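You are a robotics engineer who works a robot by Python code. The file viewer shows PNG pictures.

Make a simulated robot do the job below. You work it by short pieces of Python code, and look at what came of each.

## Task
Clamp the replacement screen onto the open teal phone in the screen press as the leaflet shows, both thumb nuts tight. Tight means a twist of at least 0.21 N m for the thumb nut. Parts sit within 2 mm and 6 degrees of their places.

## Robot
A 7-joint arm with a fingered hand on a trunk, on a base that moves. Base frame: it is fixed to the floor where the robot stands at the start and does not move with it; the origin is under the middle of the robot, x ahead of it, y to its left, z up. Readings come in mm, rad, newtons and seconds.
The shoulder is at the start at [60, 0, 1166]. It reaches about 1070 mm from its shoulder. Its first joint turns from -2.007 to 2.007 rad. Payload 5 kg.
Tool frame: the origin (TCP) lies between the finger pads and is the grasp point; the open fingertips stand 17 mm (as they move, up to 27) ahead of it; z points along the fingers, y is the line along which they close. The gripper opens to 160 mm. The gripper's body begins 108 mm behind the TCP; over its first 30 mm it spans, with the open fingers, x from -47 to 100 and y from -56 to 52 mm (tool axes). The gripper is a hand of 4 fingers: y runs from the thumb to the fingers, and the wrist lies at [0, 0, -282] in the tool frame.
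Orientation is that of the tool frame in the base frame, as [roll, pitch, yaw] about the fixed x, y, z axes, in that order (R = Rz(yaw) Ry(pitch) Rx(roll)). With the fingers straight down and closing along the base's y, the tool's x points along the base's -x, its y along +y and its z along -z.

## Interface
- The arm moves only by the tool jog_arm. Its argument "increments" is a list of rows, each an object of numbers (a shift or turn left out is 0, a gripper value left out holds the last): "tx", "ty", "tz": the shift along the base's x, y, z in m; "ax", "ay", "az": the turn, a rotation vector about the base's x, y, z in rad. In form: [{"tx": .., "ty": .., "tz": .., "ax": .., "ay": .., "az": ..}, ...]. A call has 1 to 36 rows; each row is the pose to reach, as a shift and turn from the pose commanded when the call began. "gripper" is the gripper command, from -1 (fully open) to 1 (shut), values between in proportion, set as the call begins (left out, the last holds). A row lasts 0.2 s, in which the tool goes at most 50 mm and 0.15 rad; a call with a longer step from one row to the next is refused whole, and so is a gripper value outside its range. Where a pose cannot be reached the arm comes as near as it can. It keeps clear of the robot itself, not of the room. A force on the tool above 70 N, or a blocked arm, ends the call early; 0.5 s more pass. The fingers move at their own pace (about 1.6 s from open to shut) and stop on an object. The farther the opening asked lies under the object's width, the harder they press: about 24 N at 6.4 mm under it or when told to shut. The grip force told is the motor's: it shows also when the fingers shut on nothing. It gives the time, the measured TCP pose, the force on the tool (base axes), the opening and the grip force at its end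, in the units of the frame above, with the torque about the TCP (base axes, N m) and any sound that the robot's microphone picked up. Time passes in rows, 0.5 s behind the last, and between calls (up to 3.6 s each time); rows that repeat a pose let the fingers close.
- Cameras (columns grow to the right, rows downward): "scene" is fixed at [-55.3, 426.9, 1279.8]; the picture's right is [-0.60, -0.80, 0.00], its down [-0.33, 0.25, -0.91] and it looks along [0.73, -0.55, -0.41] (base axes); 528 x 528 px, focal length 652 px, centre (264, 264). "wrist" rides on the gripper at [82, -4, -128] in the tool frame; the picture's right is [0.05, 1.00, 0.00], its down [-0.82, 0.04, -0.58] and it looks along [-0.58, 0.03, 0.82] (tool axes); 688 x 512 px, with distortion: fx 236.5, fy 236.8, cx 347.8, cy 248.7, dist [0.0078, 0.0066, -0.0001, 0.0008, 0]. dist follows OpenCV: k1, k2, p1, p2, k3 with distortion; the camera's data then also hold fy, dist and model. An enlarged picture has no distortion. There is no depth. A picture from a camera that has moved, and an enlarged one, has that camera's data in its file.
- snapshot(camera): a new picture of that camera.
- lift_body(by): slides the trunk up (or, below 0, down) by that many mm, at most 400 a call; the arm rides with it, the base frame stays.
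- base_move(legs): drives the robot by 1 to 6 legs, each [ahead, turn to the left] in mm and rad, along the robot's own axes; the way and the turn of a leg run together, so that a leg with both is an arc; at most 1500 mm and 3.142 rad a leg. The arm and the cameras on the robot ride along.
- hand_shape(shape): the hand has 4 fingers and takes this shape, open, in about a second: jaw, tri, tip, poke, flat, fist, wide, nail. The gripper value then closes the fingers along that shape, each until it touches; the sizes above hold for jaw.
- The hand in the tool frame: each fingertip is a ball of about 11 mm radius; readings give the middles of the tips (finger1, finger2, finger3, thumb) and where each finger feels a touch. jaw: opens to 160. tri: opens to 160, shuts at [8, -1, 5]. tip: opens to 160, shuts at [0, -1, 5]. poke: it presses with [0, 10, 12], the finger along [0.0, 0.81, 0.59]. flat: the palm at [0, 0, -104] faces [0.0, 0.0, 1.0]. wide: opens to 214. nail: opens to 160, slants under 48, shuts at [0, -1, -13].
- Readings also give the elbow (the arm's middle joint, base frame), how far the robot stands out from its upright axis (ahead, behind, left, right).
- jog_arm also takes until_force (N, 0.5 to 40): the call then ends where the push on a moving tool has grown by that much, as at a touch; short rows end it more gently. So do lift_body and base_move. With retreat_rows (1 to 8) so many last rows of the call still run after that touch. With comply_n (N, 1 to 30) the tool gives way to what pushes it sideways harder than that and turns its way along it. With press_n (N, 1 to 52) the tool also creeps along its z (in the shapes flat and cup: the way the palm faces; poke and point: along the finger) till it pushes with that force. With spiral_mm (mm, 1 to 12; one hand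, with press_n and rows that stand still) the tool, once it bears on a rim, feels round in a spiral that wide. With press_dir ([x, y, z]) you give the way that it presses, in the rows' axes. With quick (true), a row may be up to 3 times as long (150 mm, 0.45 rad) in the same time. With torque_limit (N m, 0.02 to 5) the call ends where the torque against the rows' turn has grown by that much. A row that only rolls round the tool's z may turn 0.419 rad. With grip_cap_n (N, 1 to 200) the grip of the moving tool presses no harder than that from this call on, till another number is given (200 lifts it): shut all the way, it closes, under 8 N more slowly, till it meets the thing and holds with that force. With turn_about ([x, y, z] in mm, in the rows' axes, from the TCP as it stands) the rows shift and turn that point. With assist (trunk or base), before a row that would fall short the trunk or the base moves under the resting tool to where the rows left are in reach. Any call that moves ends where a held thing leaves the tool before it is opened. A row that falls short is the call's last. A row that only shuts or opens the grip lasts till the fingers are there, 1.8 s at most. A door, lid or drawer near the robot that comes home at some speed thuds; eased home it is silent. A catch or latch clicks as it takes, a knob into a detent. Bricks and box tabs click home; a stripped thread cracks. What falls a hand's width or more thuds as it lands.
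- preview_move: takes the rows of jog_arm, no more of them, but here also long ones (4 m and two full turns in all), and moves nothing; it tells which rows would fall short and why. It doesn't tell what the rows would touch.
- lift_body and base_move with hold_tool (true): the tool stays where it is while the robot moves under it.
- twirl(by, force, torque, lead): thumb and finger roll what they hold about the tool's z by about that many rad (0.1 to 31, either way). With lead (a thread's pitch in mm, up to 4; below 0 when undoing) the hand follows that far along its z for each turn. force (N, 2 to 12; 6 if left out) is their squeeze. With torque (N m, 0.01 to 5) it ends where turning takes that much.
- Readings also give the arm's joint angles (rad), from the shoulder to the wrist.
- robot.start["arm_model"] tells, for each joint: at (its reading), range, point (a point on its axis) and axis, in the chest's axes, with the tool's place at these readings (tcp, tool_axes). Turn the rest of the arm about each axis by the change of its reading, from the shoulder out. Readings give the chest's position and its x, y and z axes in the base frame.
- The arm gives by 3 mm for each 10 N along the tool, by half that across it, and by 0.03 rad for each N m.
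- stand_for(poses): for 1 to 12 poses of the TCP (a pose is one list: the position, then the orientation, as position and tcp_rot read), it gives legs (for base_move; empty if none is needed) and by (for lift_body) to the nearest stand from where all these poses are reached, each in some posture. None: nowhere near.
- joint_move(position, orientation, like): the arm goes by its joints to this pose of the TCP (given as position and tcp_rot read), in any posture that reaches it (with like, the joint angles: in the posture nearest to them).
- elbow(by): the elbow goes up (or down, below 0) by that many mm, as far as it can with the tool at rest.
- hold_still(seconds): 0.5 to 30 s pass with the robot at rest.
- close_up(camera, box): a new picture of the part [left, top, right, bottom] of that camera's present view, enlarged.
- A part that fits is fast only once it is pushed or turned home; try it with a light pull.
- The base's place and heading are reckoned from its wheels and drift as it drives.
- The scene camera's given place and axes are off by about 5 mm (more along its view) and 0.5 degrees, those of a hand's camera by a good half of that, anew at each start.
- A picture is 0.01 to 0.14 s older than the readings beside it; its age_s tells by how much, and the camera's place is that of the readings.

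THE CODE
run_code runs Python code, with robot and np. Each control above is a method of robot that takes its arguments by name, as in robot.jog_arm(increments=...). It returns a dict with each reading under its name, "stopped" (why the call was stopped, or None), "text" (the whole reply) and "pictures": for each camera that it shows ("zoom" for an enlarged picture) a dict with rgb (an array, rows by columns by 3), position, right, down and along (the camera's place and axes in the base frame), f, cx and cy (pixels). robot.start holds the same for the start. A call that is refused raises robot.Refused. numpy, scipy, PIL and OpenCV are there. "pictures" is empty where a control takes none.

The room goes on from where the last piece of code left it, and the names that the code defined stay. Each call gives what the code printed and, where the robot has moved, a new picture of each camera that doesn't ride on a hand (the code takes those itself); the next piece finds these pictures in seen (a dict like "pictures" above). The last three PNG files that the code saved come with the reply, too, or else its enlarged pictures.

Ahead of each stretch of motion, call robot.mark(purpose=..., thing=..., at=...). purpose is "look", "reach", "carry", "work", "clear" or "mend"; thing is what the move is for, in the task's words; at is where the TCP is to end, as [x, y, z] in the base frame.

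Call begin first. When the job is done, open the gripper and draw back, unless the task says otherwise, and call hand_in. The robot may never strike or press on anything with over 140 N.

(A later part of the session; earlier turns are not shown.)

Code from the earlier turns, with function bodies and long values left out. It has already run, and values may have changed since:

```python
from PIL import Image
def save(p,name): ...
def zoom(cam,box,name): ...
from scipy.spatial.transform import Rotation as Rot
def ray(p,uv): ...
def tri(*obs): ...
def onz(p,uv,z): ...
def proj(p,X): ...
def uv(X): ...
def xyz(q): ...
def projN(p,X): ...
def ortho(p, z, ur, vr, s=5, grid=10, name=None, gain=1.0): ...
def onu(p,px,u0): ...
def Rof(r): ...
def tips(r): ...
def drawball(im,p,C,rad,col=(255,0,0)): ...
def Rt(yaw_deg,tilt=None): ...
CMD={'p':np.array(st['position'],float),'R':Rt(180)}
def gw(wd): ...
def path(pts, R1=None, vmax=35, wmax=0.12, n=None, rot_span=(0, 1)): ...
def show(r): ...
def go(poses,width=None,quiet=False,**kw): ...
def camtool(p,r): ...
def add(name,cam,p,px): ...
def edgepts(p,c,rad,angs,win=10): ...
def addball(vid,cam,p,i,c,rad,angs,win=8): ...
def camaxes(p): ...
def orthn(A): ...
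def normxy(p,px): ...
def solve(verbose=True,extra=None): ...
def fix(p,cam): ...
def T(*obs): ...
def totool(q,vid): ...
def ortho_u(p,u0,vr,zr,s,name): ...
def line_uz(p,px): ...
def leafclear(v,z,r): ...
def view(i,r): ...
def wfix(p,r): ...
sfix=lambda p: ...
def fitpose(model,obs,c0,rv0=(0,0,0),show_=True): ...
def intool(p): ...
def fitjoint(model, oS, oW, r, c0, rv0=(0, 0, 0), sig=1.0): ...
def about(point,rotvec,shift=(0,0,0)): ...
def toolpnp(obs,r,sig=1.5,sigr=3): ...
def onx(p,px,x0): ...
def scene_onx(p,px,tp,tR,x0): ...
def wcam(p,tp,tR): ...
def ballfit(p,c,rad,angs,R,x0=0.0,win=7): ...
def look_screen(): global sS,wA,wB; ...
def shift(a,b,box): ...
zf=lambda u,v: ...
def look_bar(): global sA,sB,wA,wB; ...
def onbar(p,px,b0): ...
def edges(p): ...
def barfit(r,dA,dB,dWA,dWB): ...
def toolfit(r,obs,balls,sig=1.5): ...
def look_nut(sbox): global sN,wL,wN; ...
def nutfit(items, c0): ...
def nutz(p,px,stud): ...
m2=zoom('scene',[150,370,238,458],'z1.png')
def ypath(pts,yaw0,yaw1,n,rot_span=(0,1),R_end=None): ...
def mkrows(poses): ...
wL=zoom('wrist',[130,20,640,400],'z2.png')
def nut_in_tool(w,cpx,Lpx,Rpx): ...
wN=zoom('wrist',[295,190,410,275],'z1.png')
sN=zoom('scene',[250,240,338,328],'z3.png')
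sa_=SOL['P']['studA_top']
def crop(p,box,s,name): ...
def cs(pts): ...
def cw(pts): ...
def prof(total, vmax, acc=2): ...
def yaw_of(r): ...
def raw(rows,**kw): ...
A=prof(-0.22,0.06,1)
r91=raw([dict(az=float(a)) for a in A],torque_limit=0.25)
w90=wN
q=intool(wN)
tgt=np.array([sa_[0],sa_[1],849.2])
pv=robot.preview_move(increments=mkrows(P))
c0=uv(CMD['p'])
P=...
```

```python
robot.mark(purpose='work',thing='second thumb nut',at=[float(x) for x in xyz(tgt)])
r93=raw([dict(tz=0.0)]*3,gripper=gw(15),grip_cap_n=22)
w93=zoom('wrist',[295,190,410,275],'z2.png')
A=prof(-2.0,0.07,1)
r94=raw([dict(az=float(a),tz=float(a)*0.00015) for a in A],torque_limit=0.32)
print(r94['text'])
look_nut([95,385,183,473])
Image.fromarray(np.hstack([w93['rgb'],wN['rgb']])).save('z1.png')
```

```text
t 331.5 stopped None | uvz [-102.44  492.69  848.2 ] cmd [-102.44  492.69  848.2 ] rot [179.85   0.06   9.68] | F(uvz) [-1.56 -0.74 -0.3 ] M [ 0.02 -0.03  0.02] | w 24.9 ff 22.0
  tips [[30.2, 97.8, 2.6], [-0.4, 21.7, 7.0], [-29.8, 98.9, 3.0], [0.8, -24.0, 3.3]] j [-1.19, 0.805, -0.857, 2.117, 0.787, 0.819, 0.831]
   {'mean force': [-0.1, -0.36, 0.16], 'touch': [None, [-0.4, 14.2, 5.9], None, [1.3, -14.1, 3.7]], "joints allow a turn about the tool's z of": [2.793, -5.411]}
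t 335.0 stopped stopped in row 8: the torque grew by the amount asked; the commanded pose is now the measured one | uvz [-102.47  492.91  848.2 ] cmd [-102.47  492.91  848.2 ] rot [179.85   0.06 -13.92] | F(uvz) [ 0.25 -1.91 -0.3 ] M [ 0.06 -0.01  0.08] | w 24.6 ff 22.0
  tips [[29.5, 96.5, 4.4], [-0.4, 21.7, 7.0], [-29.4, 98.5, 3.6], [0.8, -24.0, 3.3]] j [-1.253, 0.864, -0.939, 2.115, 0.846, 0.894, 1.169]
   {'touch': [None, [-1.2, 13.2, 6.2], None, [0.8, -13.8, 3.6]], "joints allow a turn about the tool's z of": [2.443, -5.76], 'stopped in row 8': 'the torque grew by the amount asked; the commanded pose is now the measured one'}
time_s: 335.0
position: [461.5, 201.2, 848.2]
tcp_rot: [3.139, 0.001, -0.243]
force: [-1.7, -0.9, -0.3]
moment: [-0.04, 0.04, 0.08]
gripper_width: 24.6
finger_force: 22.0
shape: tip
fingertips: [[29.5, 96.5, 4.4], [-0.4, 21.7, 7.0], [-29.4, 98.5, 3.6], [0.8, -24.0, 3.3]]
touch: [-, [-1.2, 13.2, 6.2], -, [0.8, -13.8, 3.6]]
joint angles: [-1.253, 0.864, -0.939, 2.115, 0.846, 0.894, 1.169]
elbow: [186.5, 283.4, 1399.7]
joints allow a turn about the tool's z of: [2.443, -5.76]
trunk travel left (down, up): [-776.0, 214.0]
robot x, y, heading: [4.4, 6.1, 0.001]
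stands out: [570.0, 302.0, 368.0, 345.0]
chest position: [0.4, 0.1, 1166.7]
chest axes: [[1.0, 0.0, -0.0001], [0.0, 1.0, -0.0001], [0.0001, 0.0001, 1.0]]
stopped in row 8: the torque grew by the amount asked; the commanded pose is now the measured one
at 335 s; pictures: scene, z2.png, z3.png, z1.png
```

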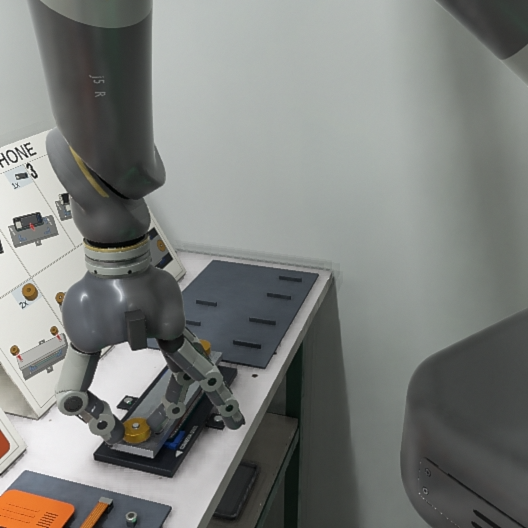

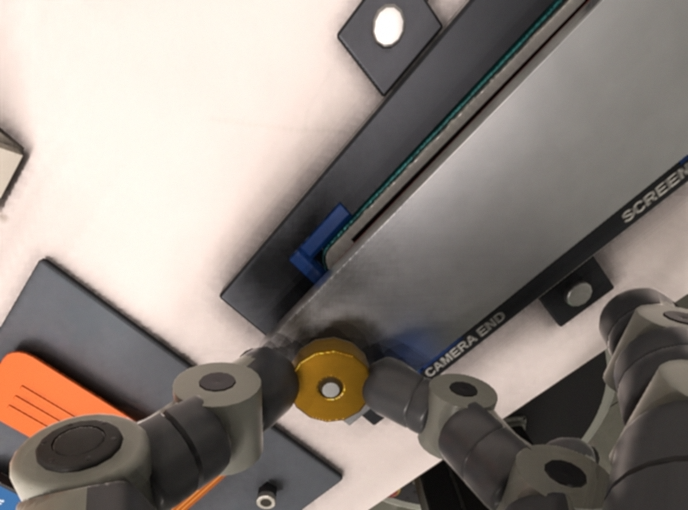

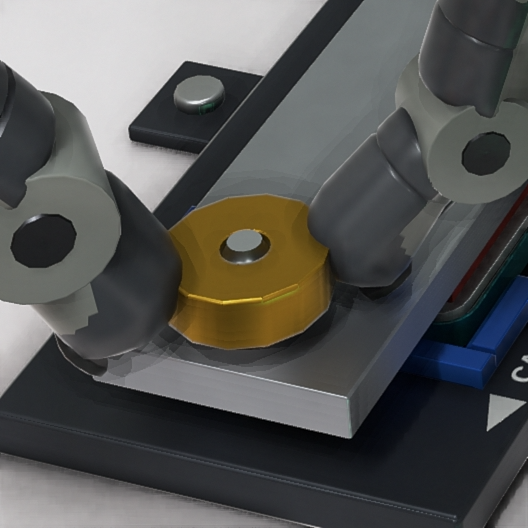

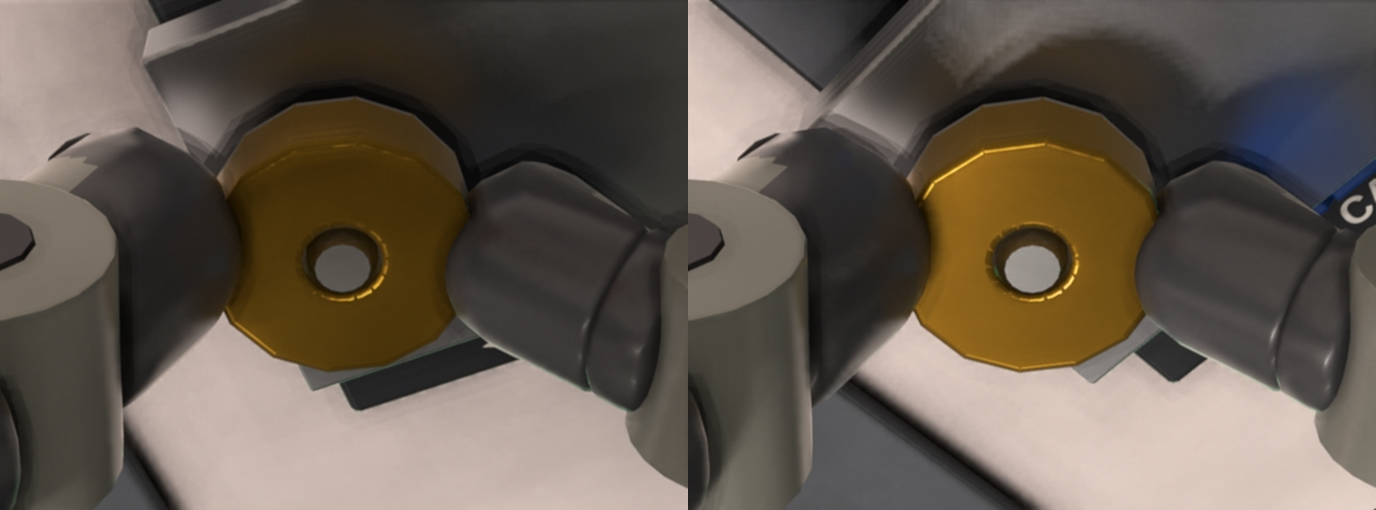

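```python
g1=zoom('scene',[97,430,127,460],'z1.png')
g2=zoom('wrist',[290,195,340,233],'z2.png')
for z in (827,828,829,830):
    print(z,uv(onz(sfix(sN),(92,376),z)),uv(onz(sfix(sN),(60,345),z)))
tp,tR=toolpnp([(wL,{'screw2':(389,26),'screw1':(579,293)})],r94)
print(uv(tp+tR@np.array([0,-31,19.5])),uv(tp+tR@np.array([7,-31,19.5])),uv(tp+tR@np.array([-7,-31,19.5])))
```

```text
827 [-83.06 512.49 827.  ] [-88.53 521.89 827.  ]
828 [-82.03 511.79 828.  ] [-87.49 521.17 828.  ]
829 [-81.  511.1 829. ] [-86.45 520.45 829.  ]
830 [-79.97 510.4  830.  ] [-85.4  519.73 830.  ]
tool [-103.7   492.98  849.08] d [-1.23  0.07  0.88] [-0.08 -0.49 -1.37] rms 0.4
[-83.52 516.43 829.49] [-88.82 521.   829.49] [-78.21 511.87 829.5 ]
at 335 s; pictures: z1.png, z2.png
```

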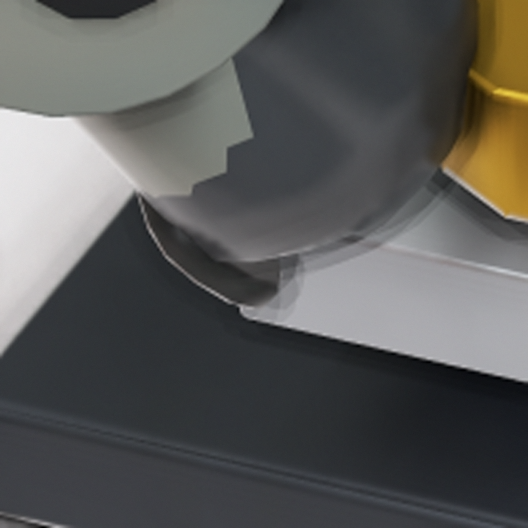

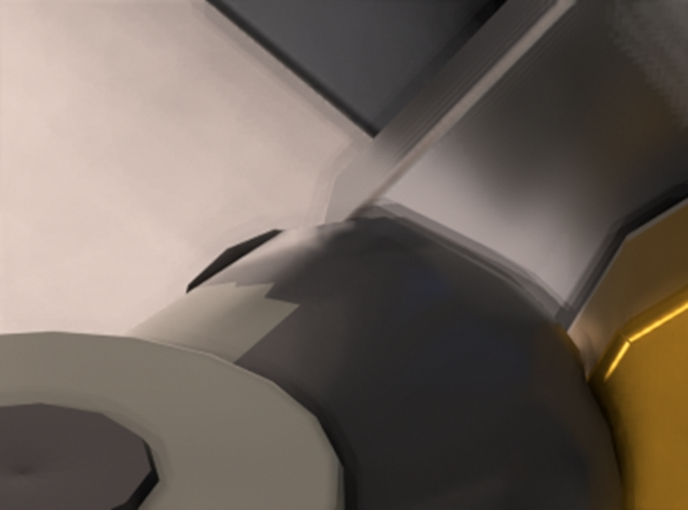

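```python
w94=wN
r95=raw([dict(az=-0.03),dict(az=-0.07),dict(az=-0.1)],torque_limit=0.4)
print(r95['text'])
look_nut([95,385,183,473])
Image.fromarray(np.hstack([w94['rgb'],wN['rgb']])).save('z1.png')
```

```text
t 335.9 stopped None | uvz [-102.34  492.89  848.6 ] cmd [-102.34  492.89  848.6 ] rot [179.68   0.   -19.42] | F(uvz) [-1.1  -1.39  0.3 ] M [ 0.02 -0.02  0.4 ] | w 24.6 ff 22.0
  tips [[29.5, 96.5, 4.4], [-0.1, 22.3, 6.2], [-29.4, 98.5, 3.6], [0.8, -24.0, 3.3]] j [-1.271, 0.88, -0.962, 2.114, 0.853, 0.916, 1.253]
   {'touch': [None, [-2.2, 15.7, 6.2], None, [2.3, -15.4, 4.5]], "joints allow a turn about the tool's z of": [2.269, -5.934]}
time_s: 335.9
position: [461.4, 201.3, 848.6]
tcp_rot: [3.136, 0.0, -0.339]
force: [-0.5, -1.7, 0.3]
moment: [-0.03, 0.0, 0.4]
gripper_width: 24.6
finger_force: 22.0
shape: tip
fingertips: [[29.5, 96.5, 4.4], [-0.1, 22.3, 6.2], [-29.4, 98.5, 3.6], [0.8, -24.0, 3.3]]
touch: [-, [-2.2, 15.7, 6.2], -, [2.3, -15.4, 4.5]]
joint angles: [-1.271, 0.88, -0.962, 2.114, 0.853, 0.916, 1.253]
elbow: [182.7, 289.6, 1394.8]
joints allow a turn about the tool's z of: [2.269, -5.934]
trunk travel left (down, up): [-776.0, 214.0]
robot x, y, heading: [4.4, 6.1, 0.001]
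stands out: [568.0, 302.0, 374.0, 345.0]
chest position: [0.4, 0.2, 1166.6]
chest axes: [[1.0, 0.0, -0.0001], [0.0, 1.0, -0.0002], [0.0001, 0.0002, 1.0]]
at 336 s; pictures: scene, z2.png, z3.png, z1.png
```

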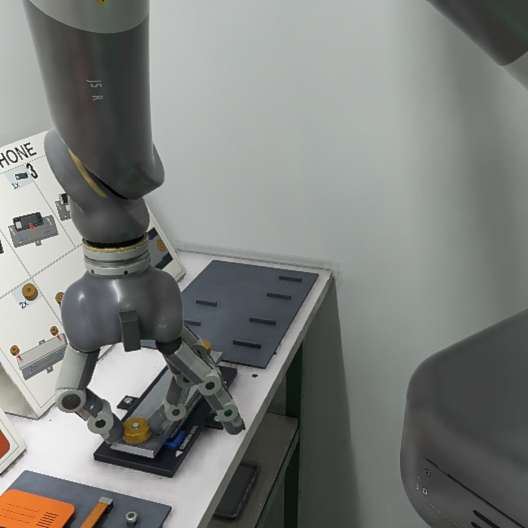

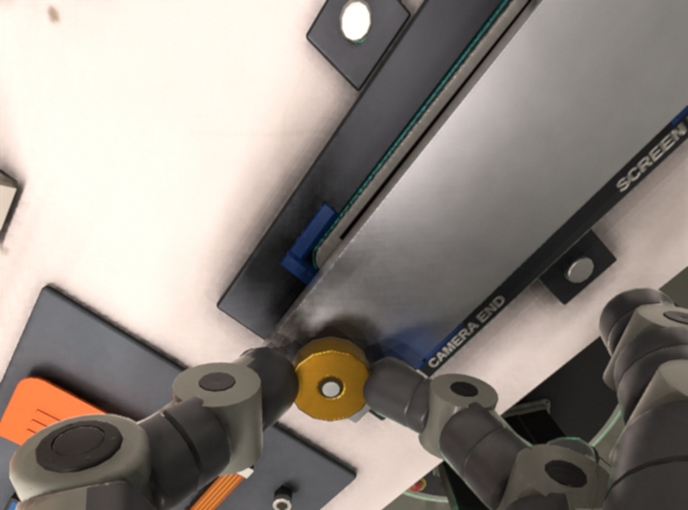

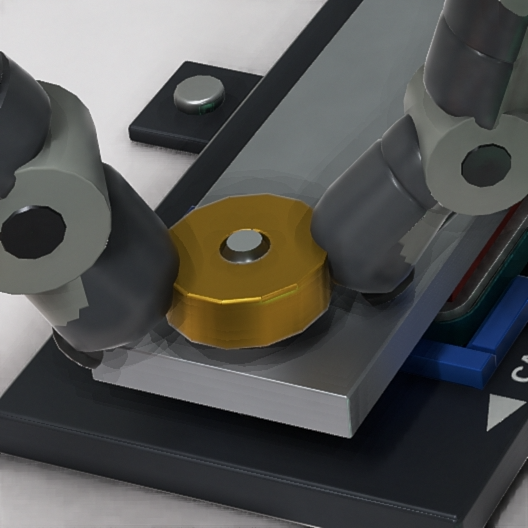

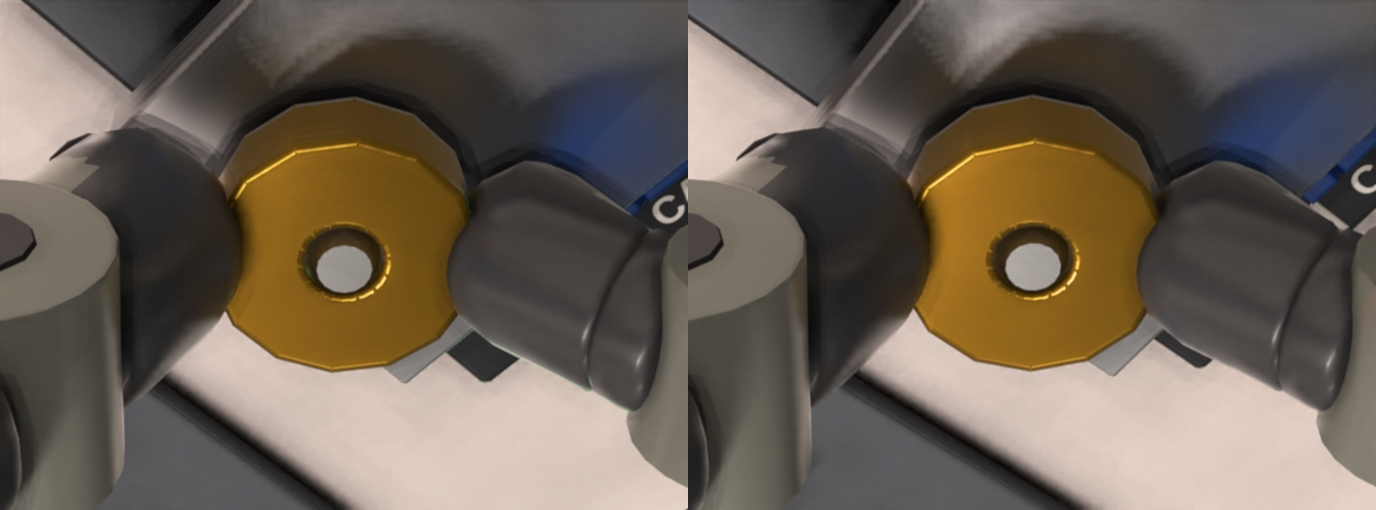

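```python
CMD['p']=xyz([-103.7,492.9,849.0]); c0=uv(CMD['p'])
end=np.array([-190,400,1010])
P=[(CMD['p'].copy(),CMD['R'])]*2+path([xyz([c0[0],c0[1],930]),xyz([c0[0],c0[1],970]),xyz(end)],n=12)
pv=robot.preview_move(increments=mkrows(P)); print(pv['text'])
robot.mark(purpose='clear',thing='screen press',at=[float(x) for x in xyz(end)])
r96=go(P,width=70)
f1=zoom('scene',[85,320,255,490],'z1.png')
sBf=zoom('scene',[155,295,243,383],'z2.png')
f3=zoom('wrist',[130,20,560,340],'z3.png')
```

```text
every row is in reach
fingertips at the last pose, as now bent (base frame): [[431.0, -25.0, 1005.0], [429.0, 56.0, 1003.0], [375.0, -6.0, 1005.0], [444.0, 99.0, 1006.0]]
t 340.5 stopped None | uvz [-188.83  400.64 1008.6 ] cmd [-190.  400. 1010.] rot [179.91   0.06 -19.88] | F(uvz) [-0.21 -0.39  0.4 ] M [-0.01 -0.02  0.02] | w 68.4 ff 0.0
  tips [[29.8, 125.3, -15.0], [-0.6, 44.7, 7.4], [-30.0, 123.6, -14.8], [0.1, -46.8, 4.2]] j [-1.452, 0.49, -1.442, 2.264, 0.34, 1.07, 1.239]
   {"joints allow a turn about the tool's z of": [3.316, -4.712]}
at 341 s; pictures: scene, z1.png, z2.png, z3.png
```

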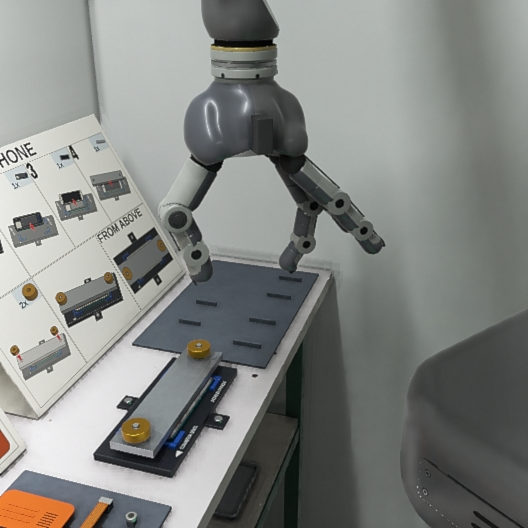

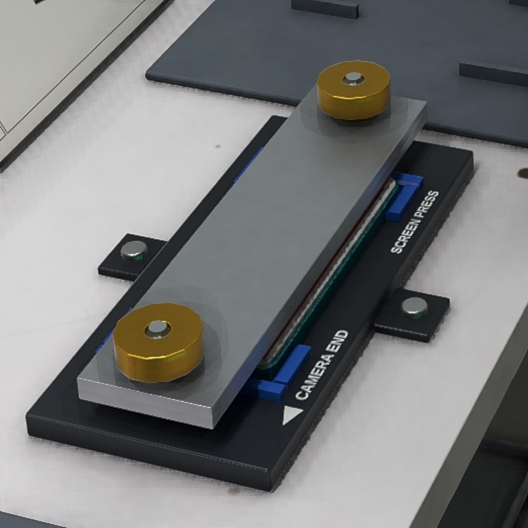

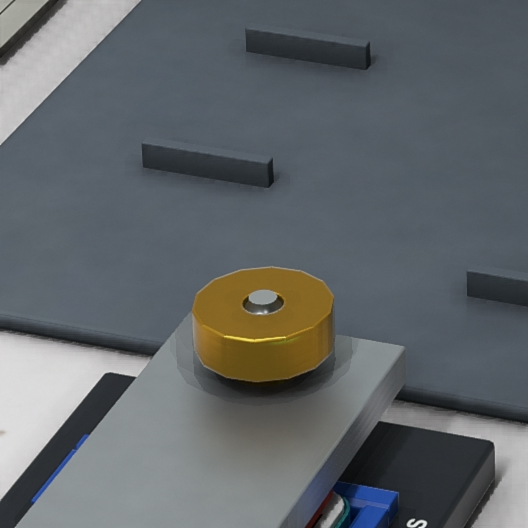

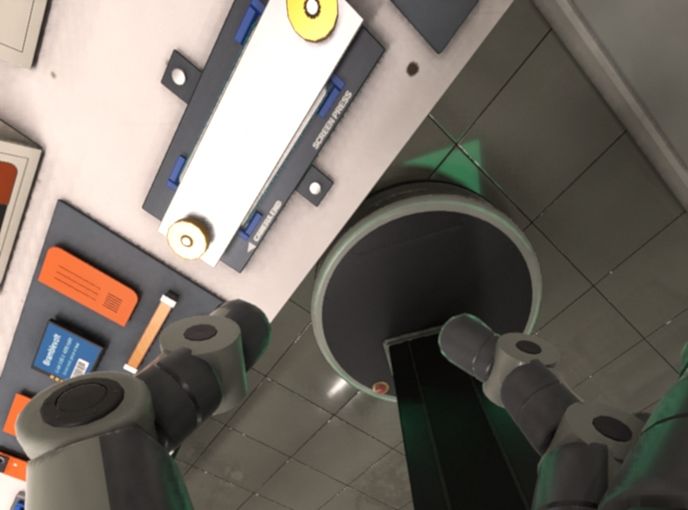

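```python
m5=zoom('scene',[150,370,238,458],'z1.png')
Image.fromarray(np.hstack([m2['rgb'],m5['rgb']])).save('z1.png')
Sf=robot.snapshot(camera='scene')['pictures']['scene']
Image.fromarray(np.hstack([robot.start['pictures']['scene']['rgb'],Sf['rgb']])).save('z2.png')
f4=zoom('wrist',[215,20,375,200],'z3.png')
```

```text
at 341 s; pictures: z1.png, z2.png, z3.png
```

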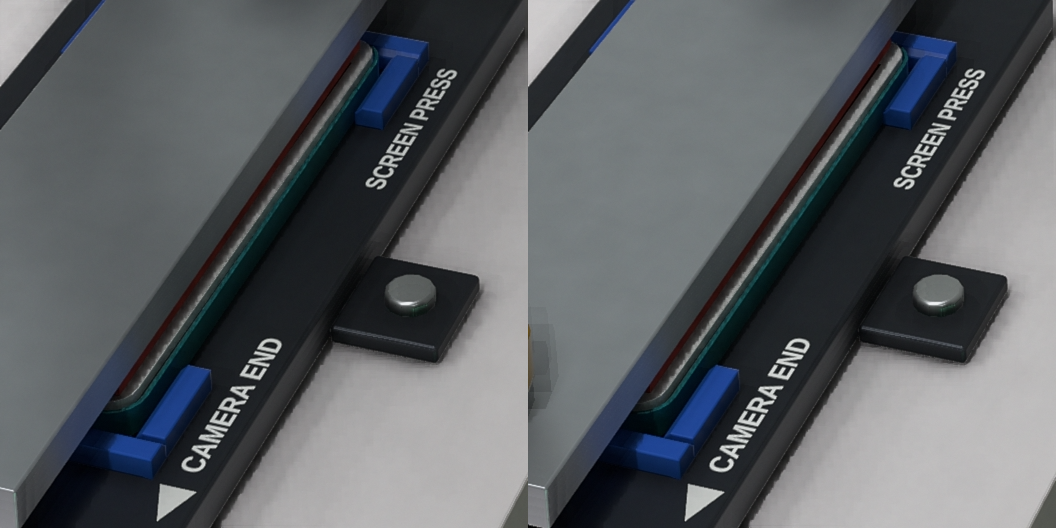

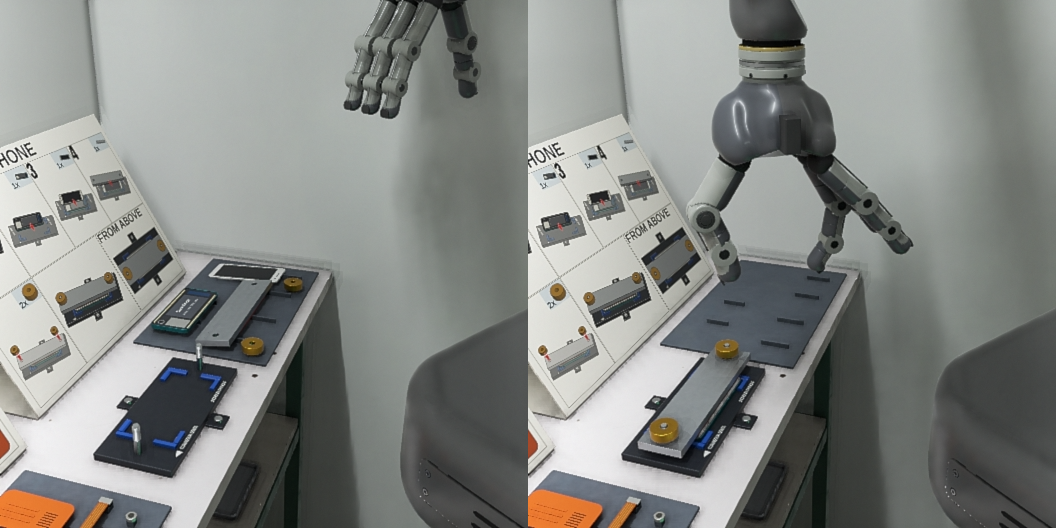

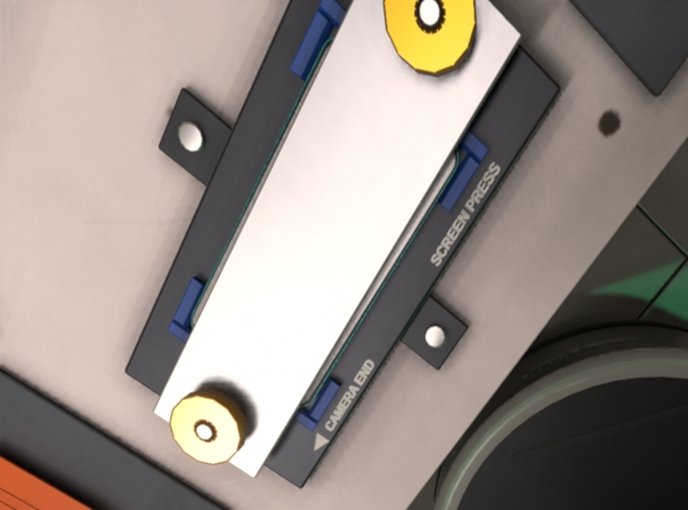

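Request:
hand_in()

```text
Handed in.
```

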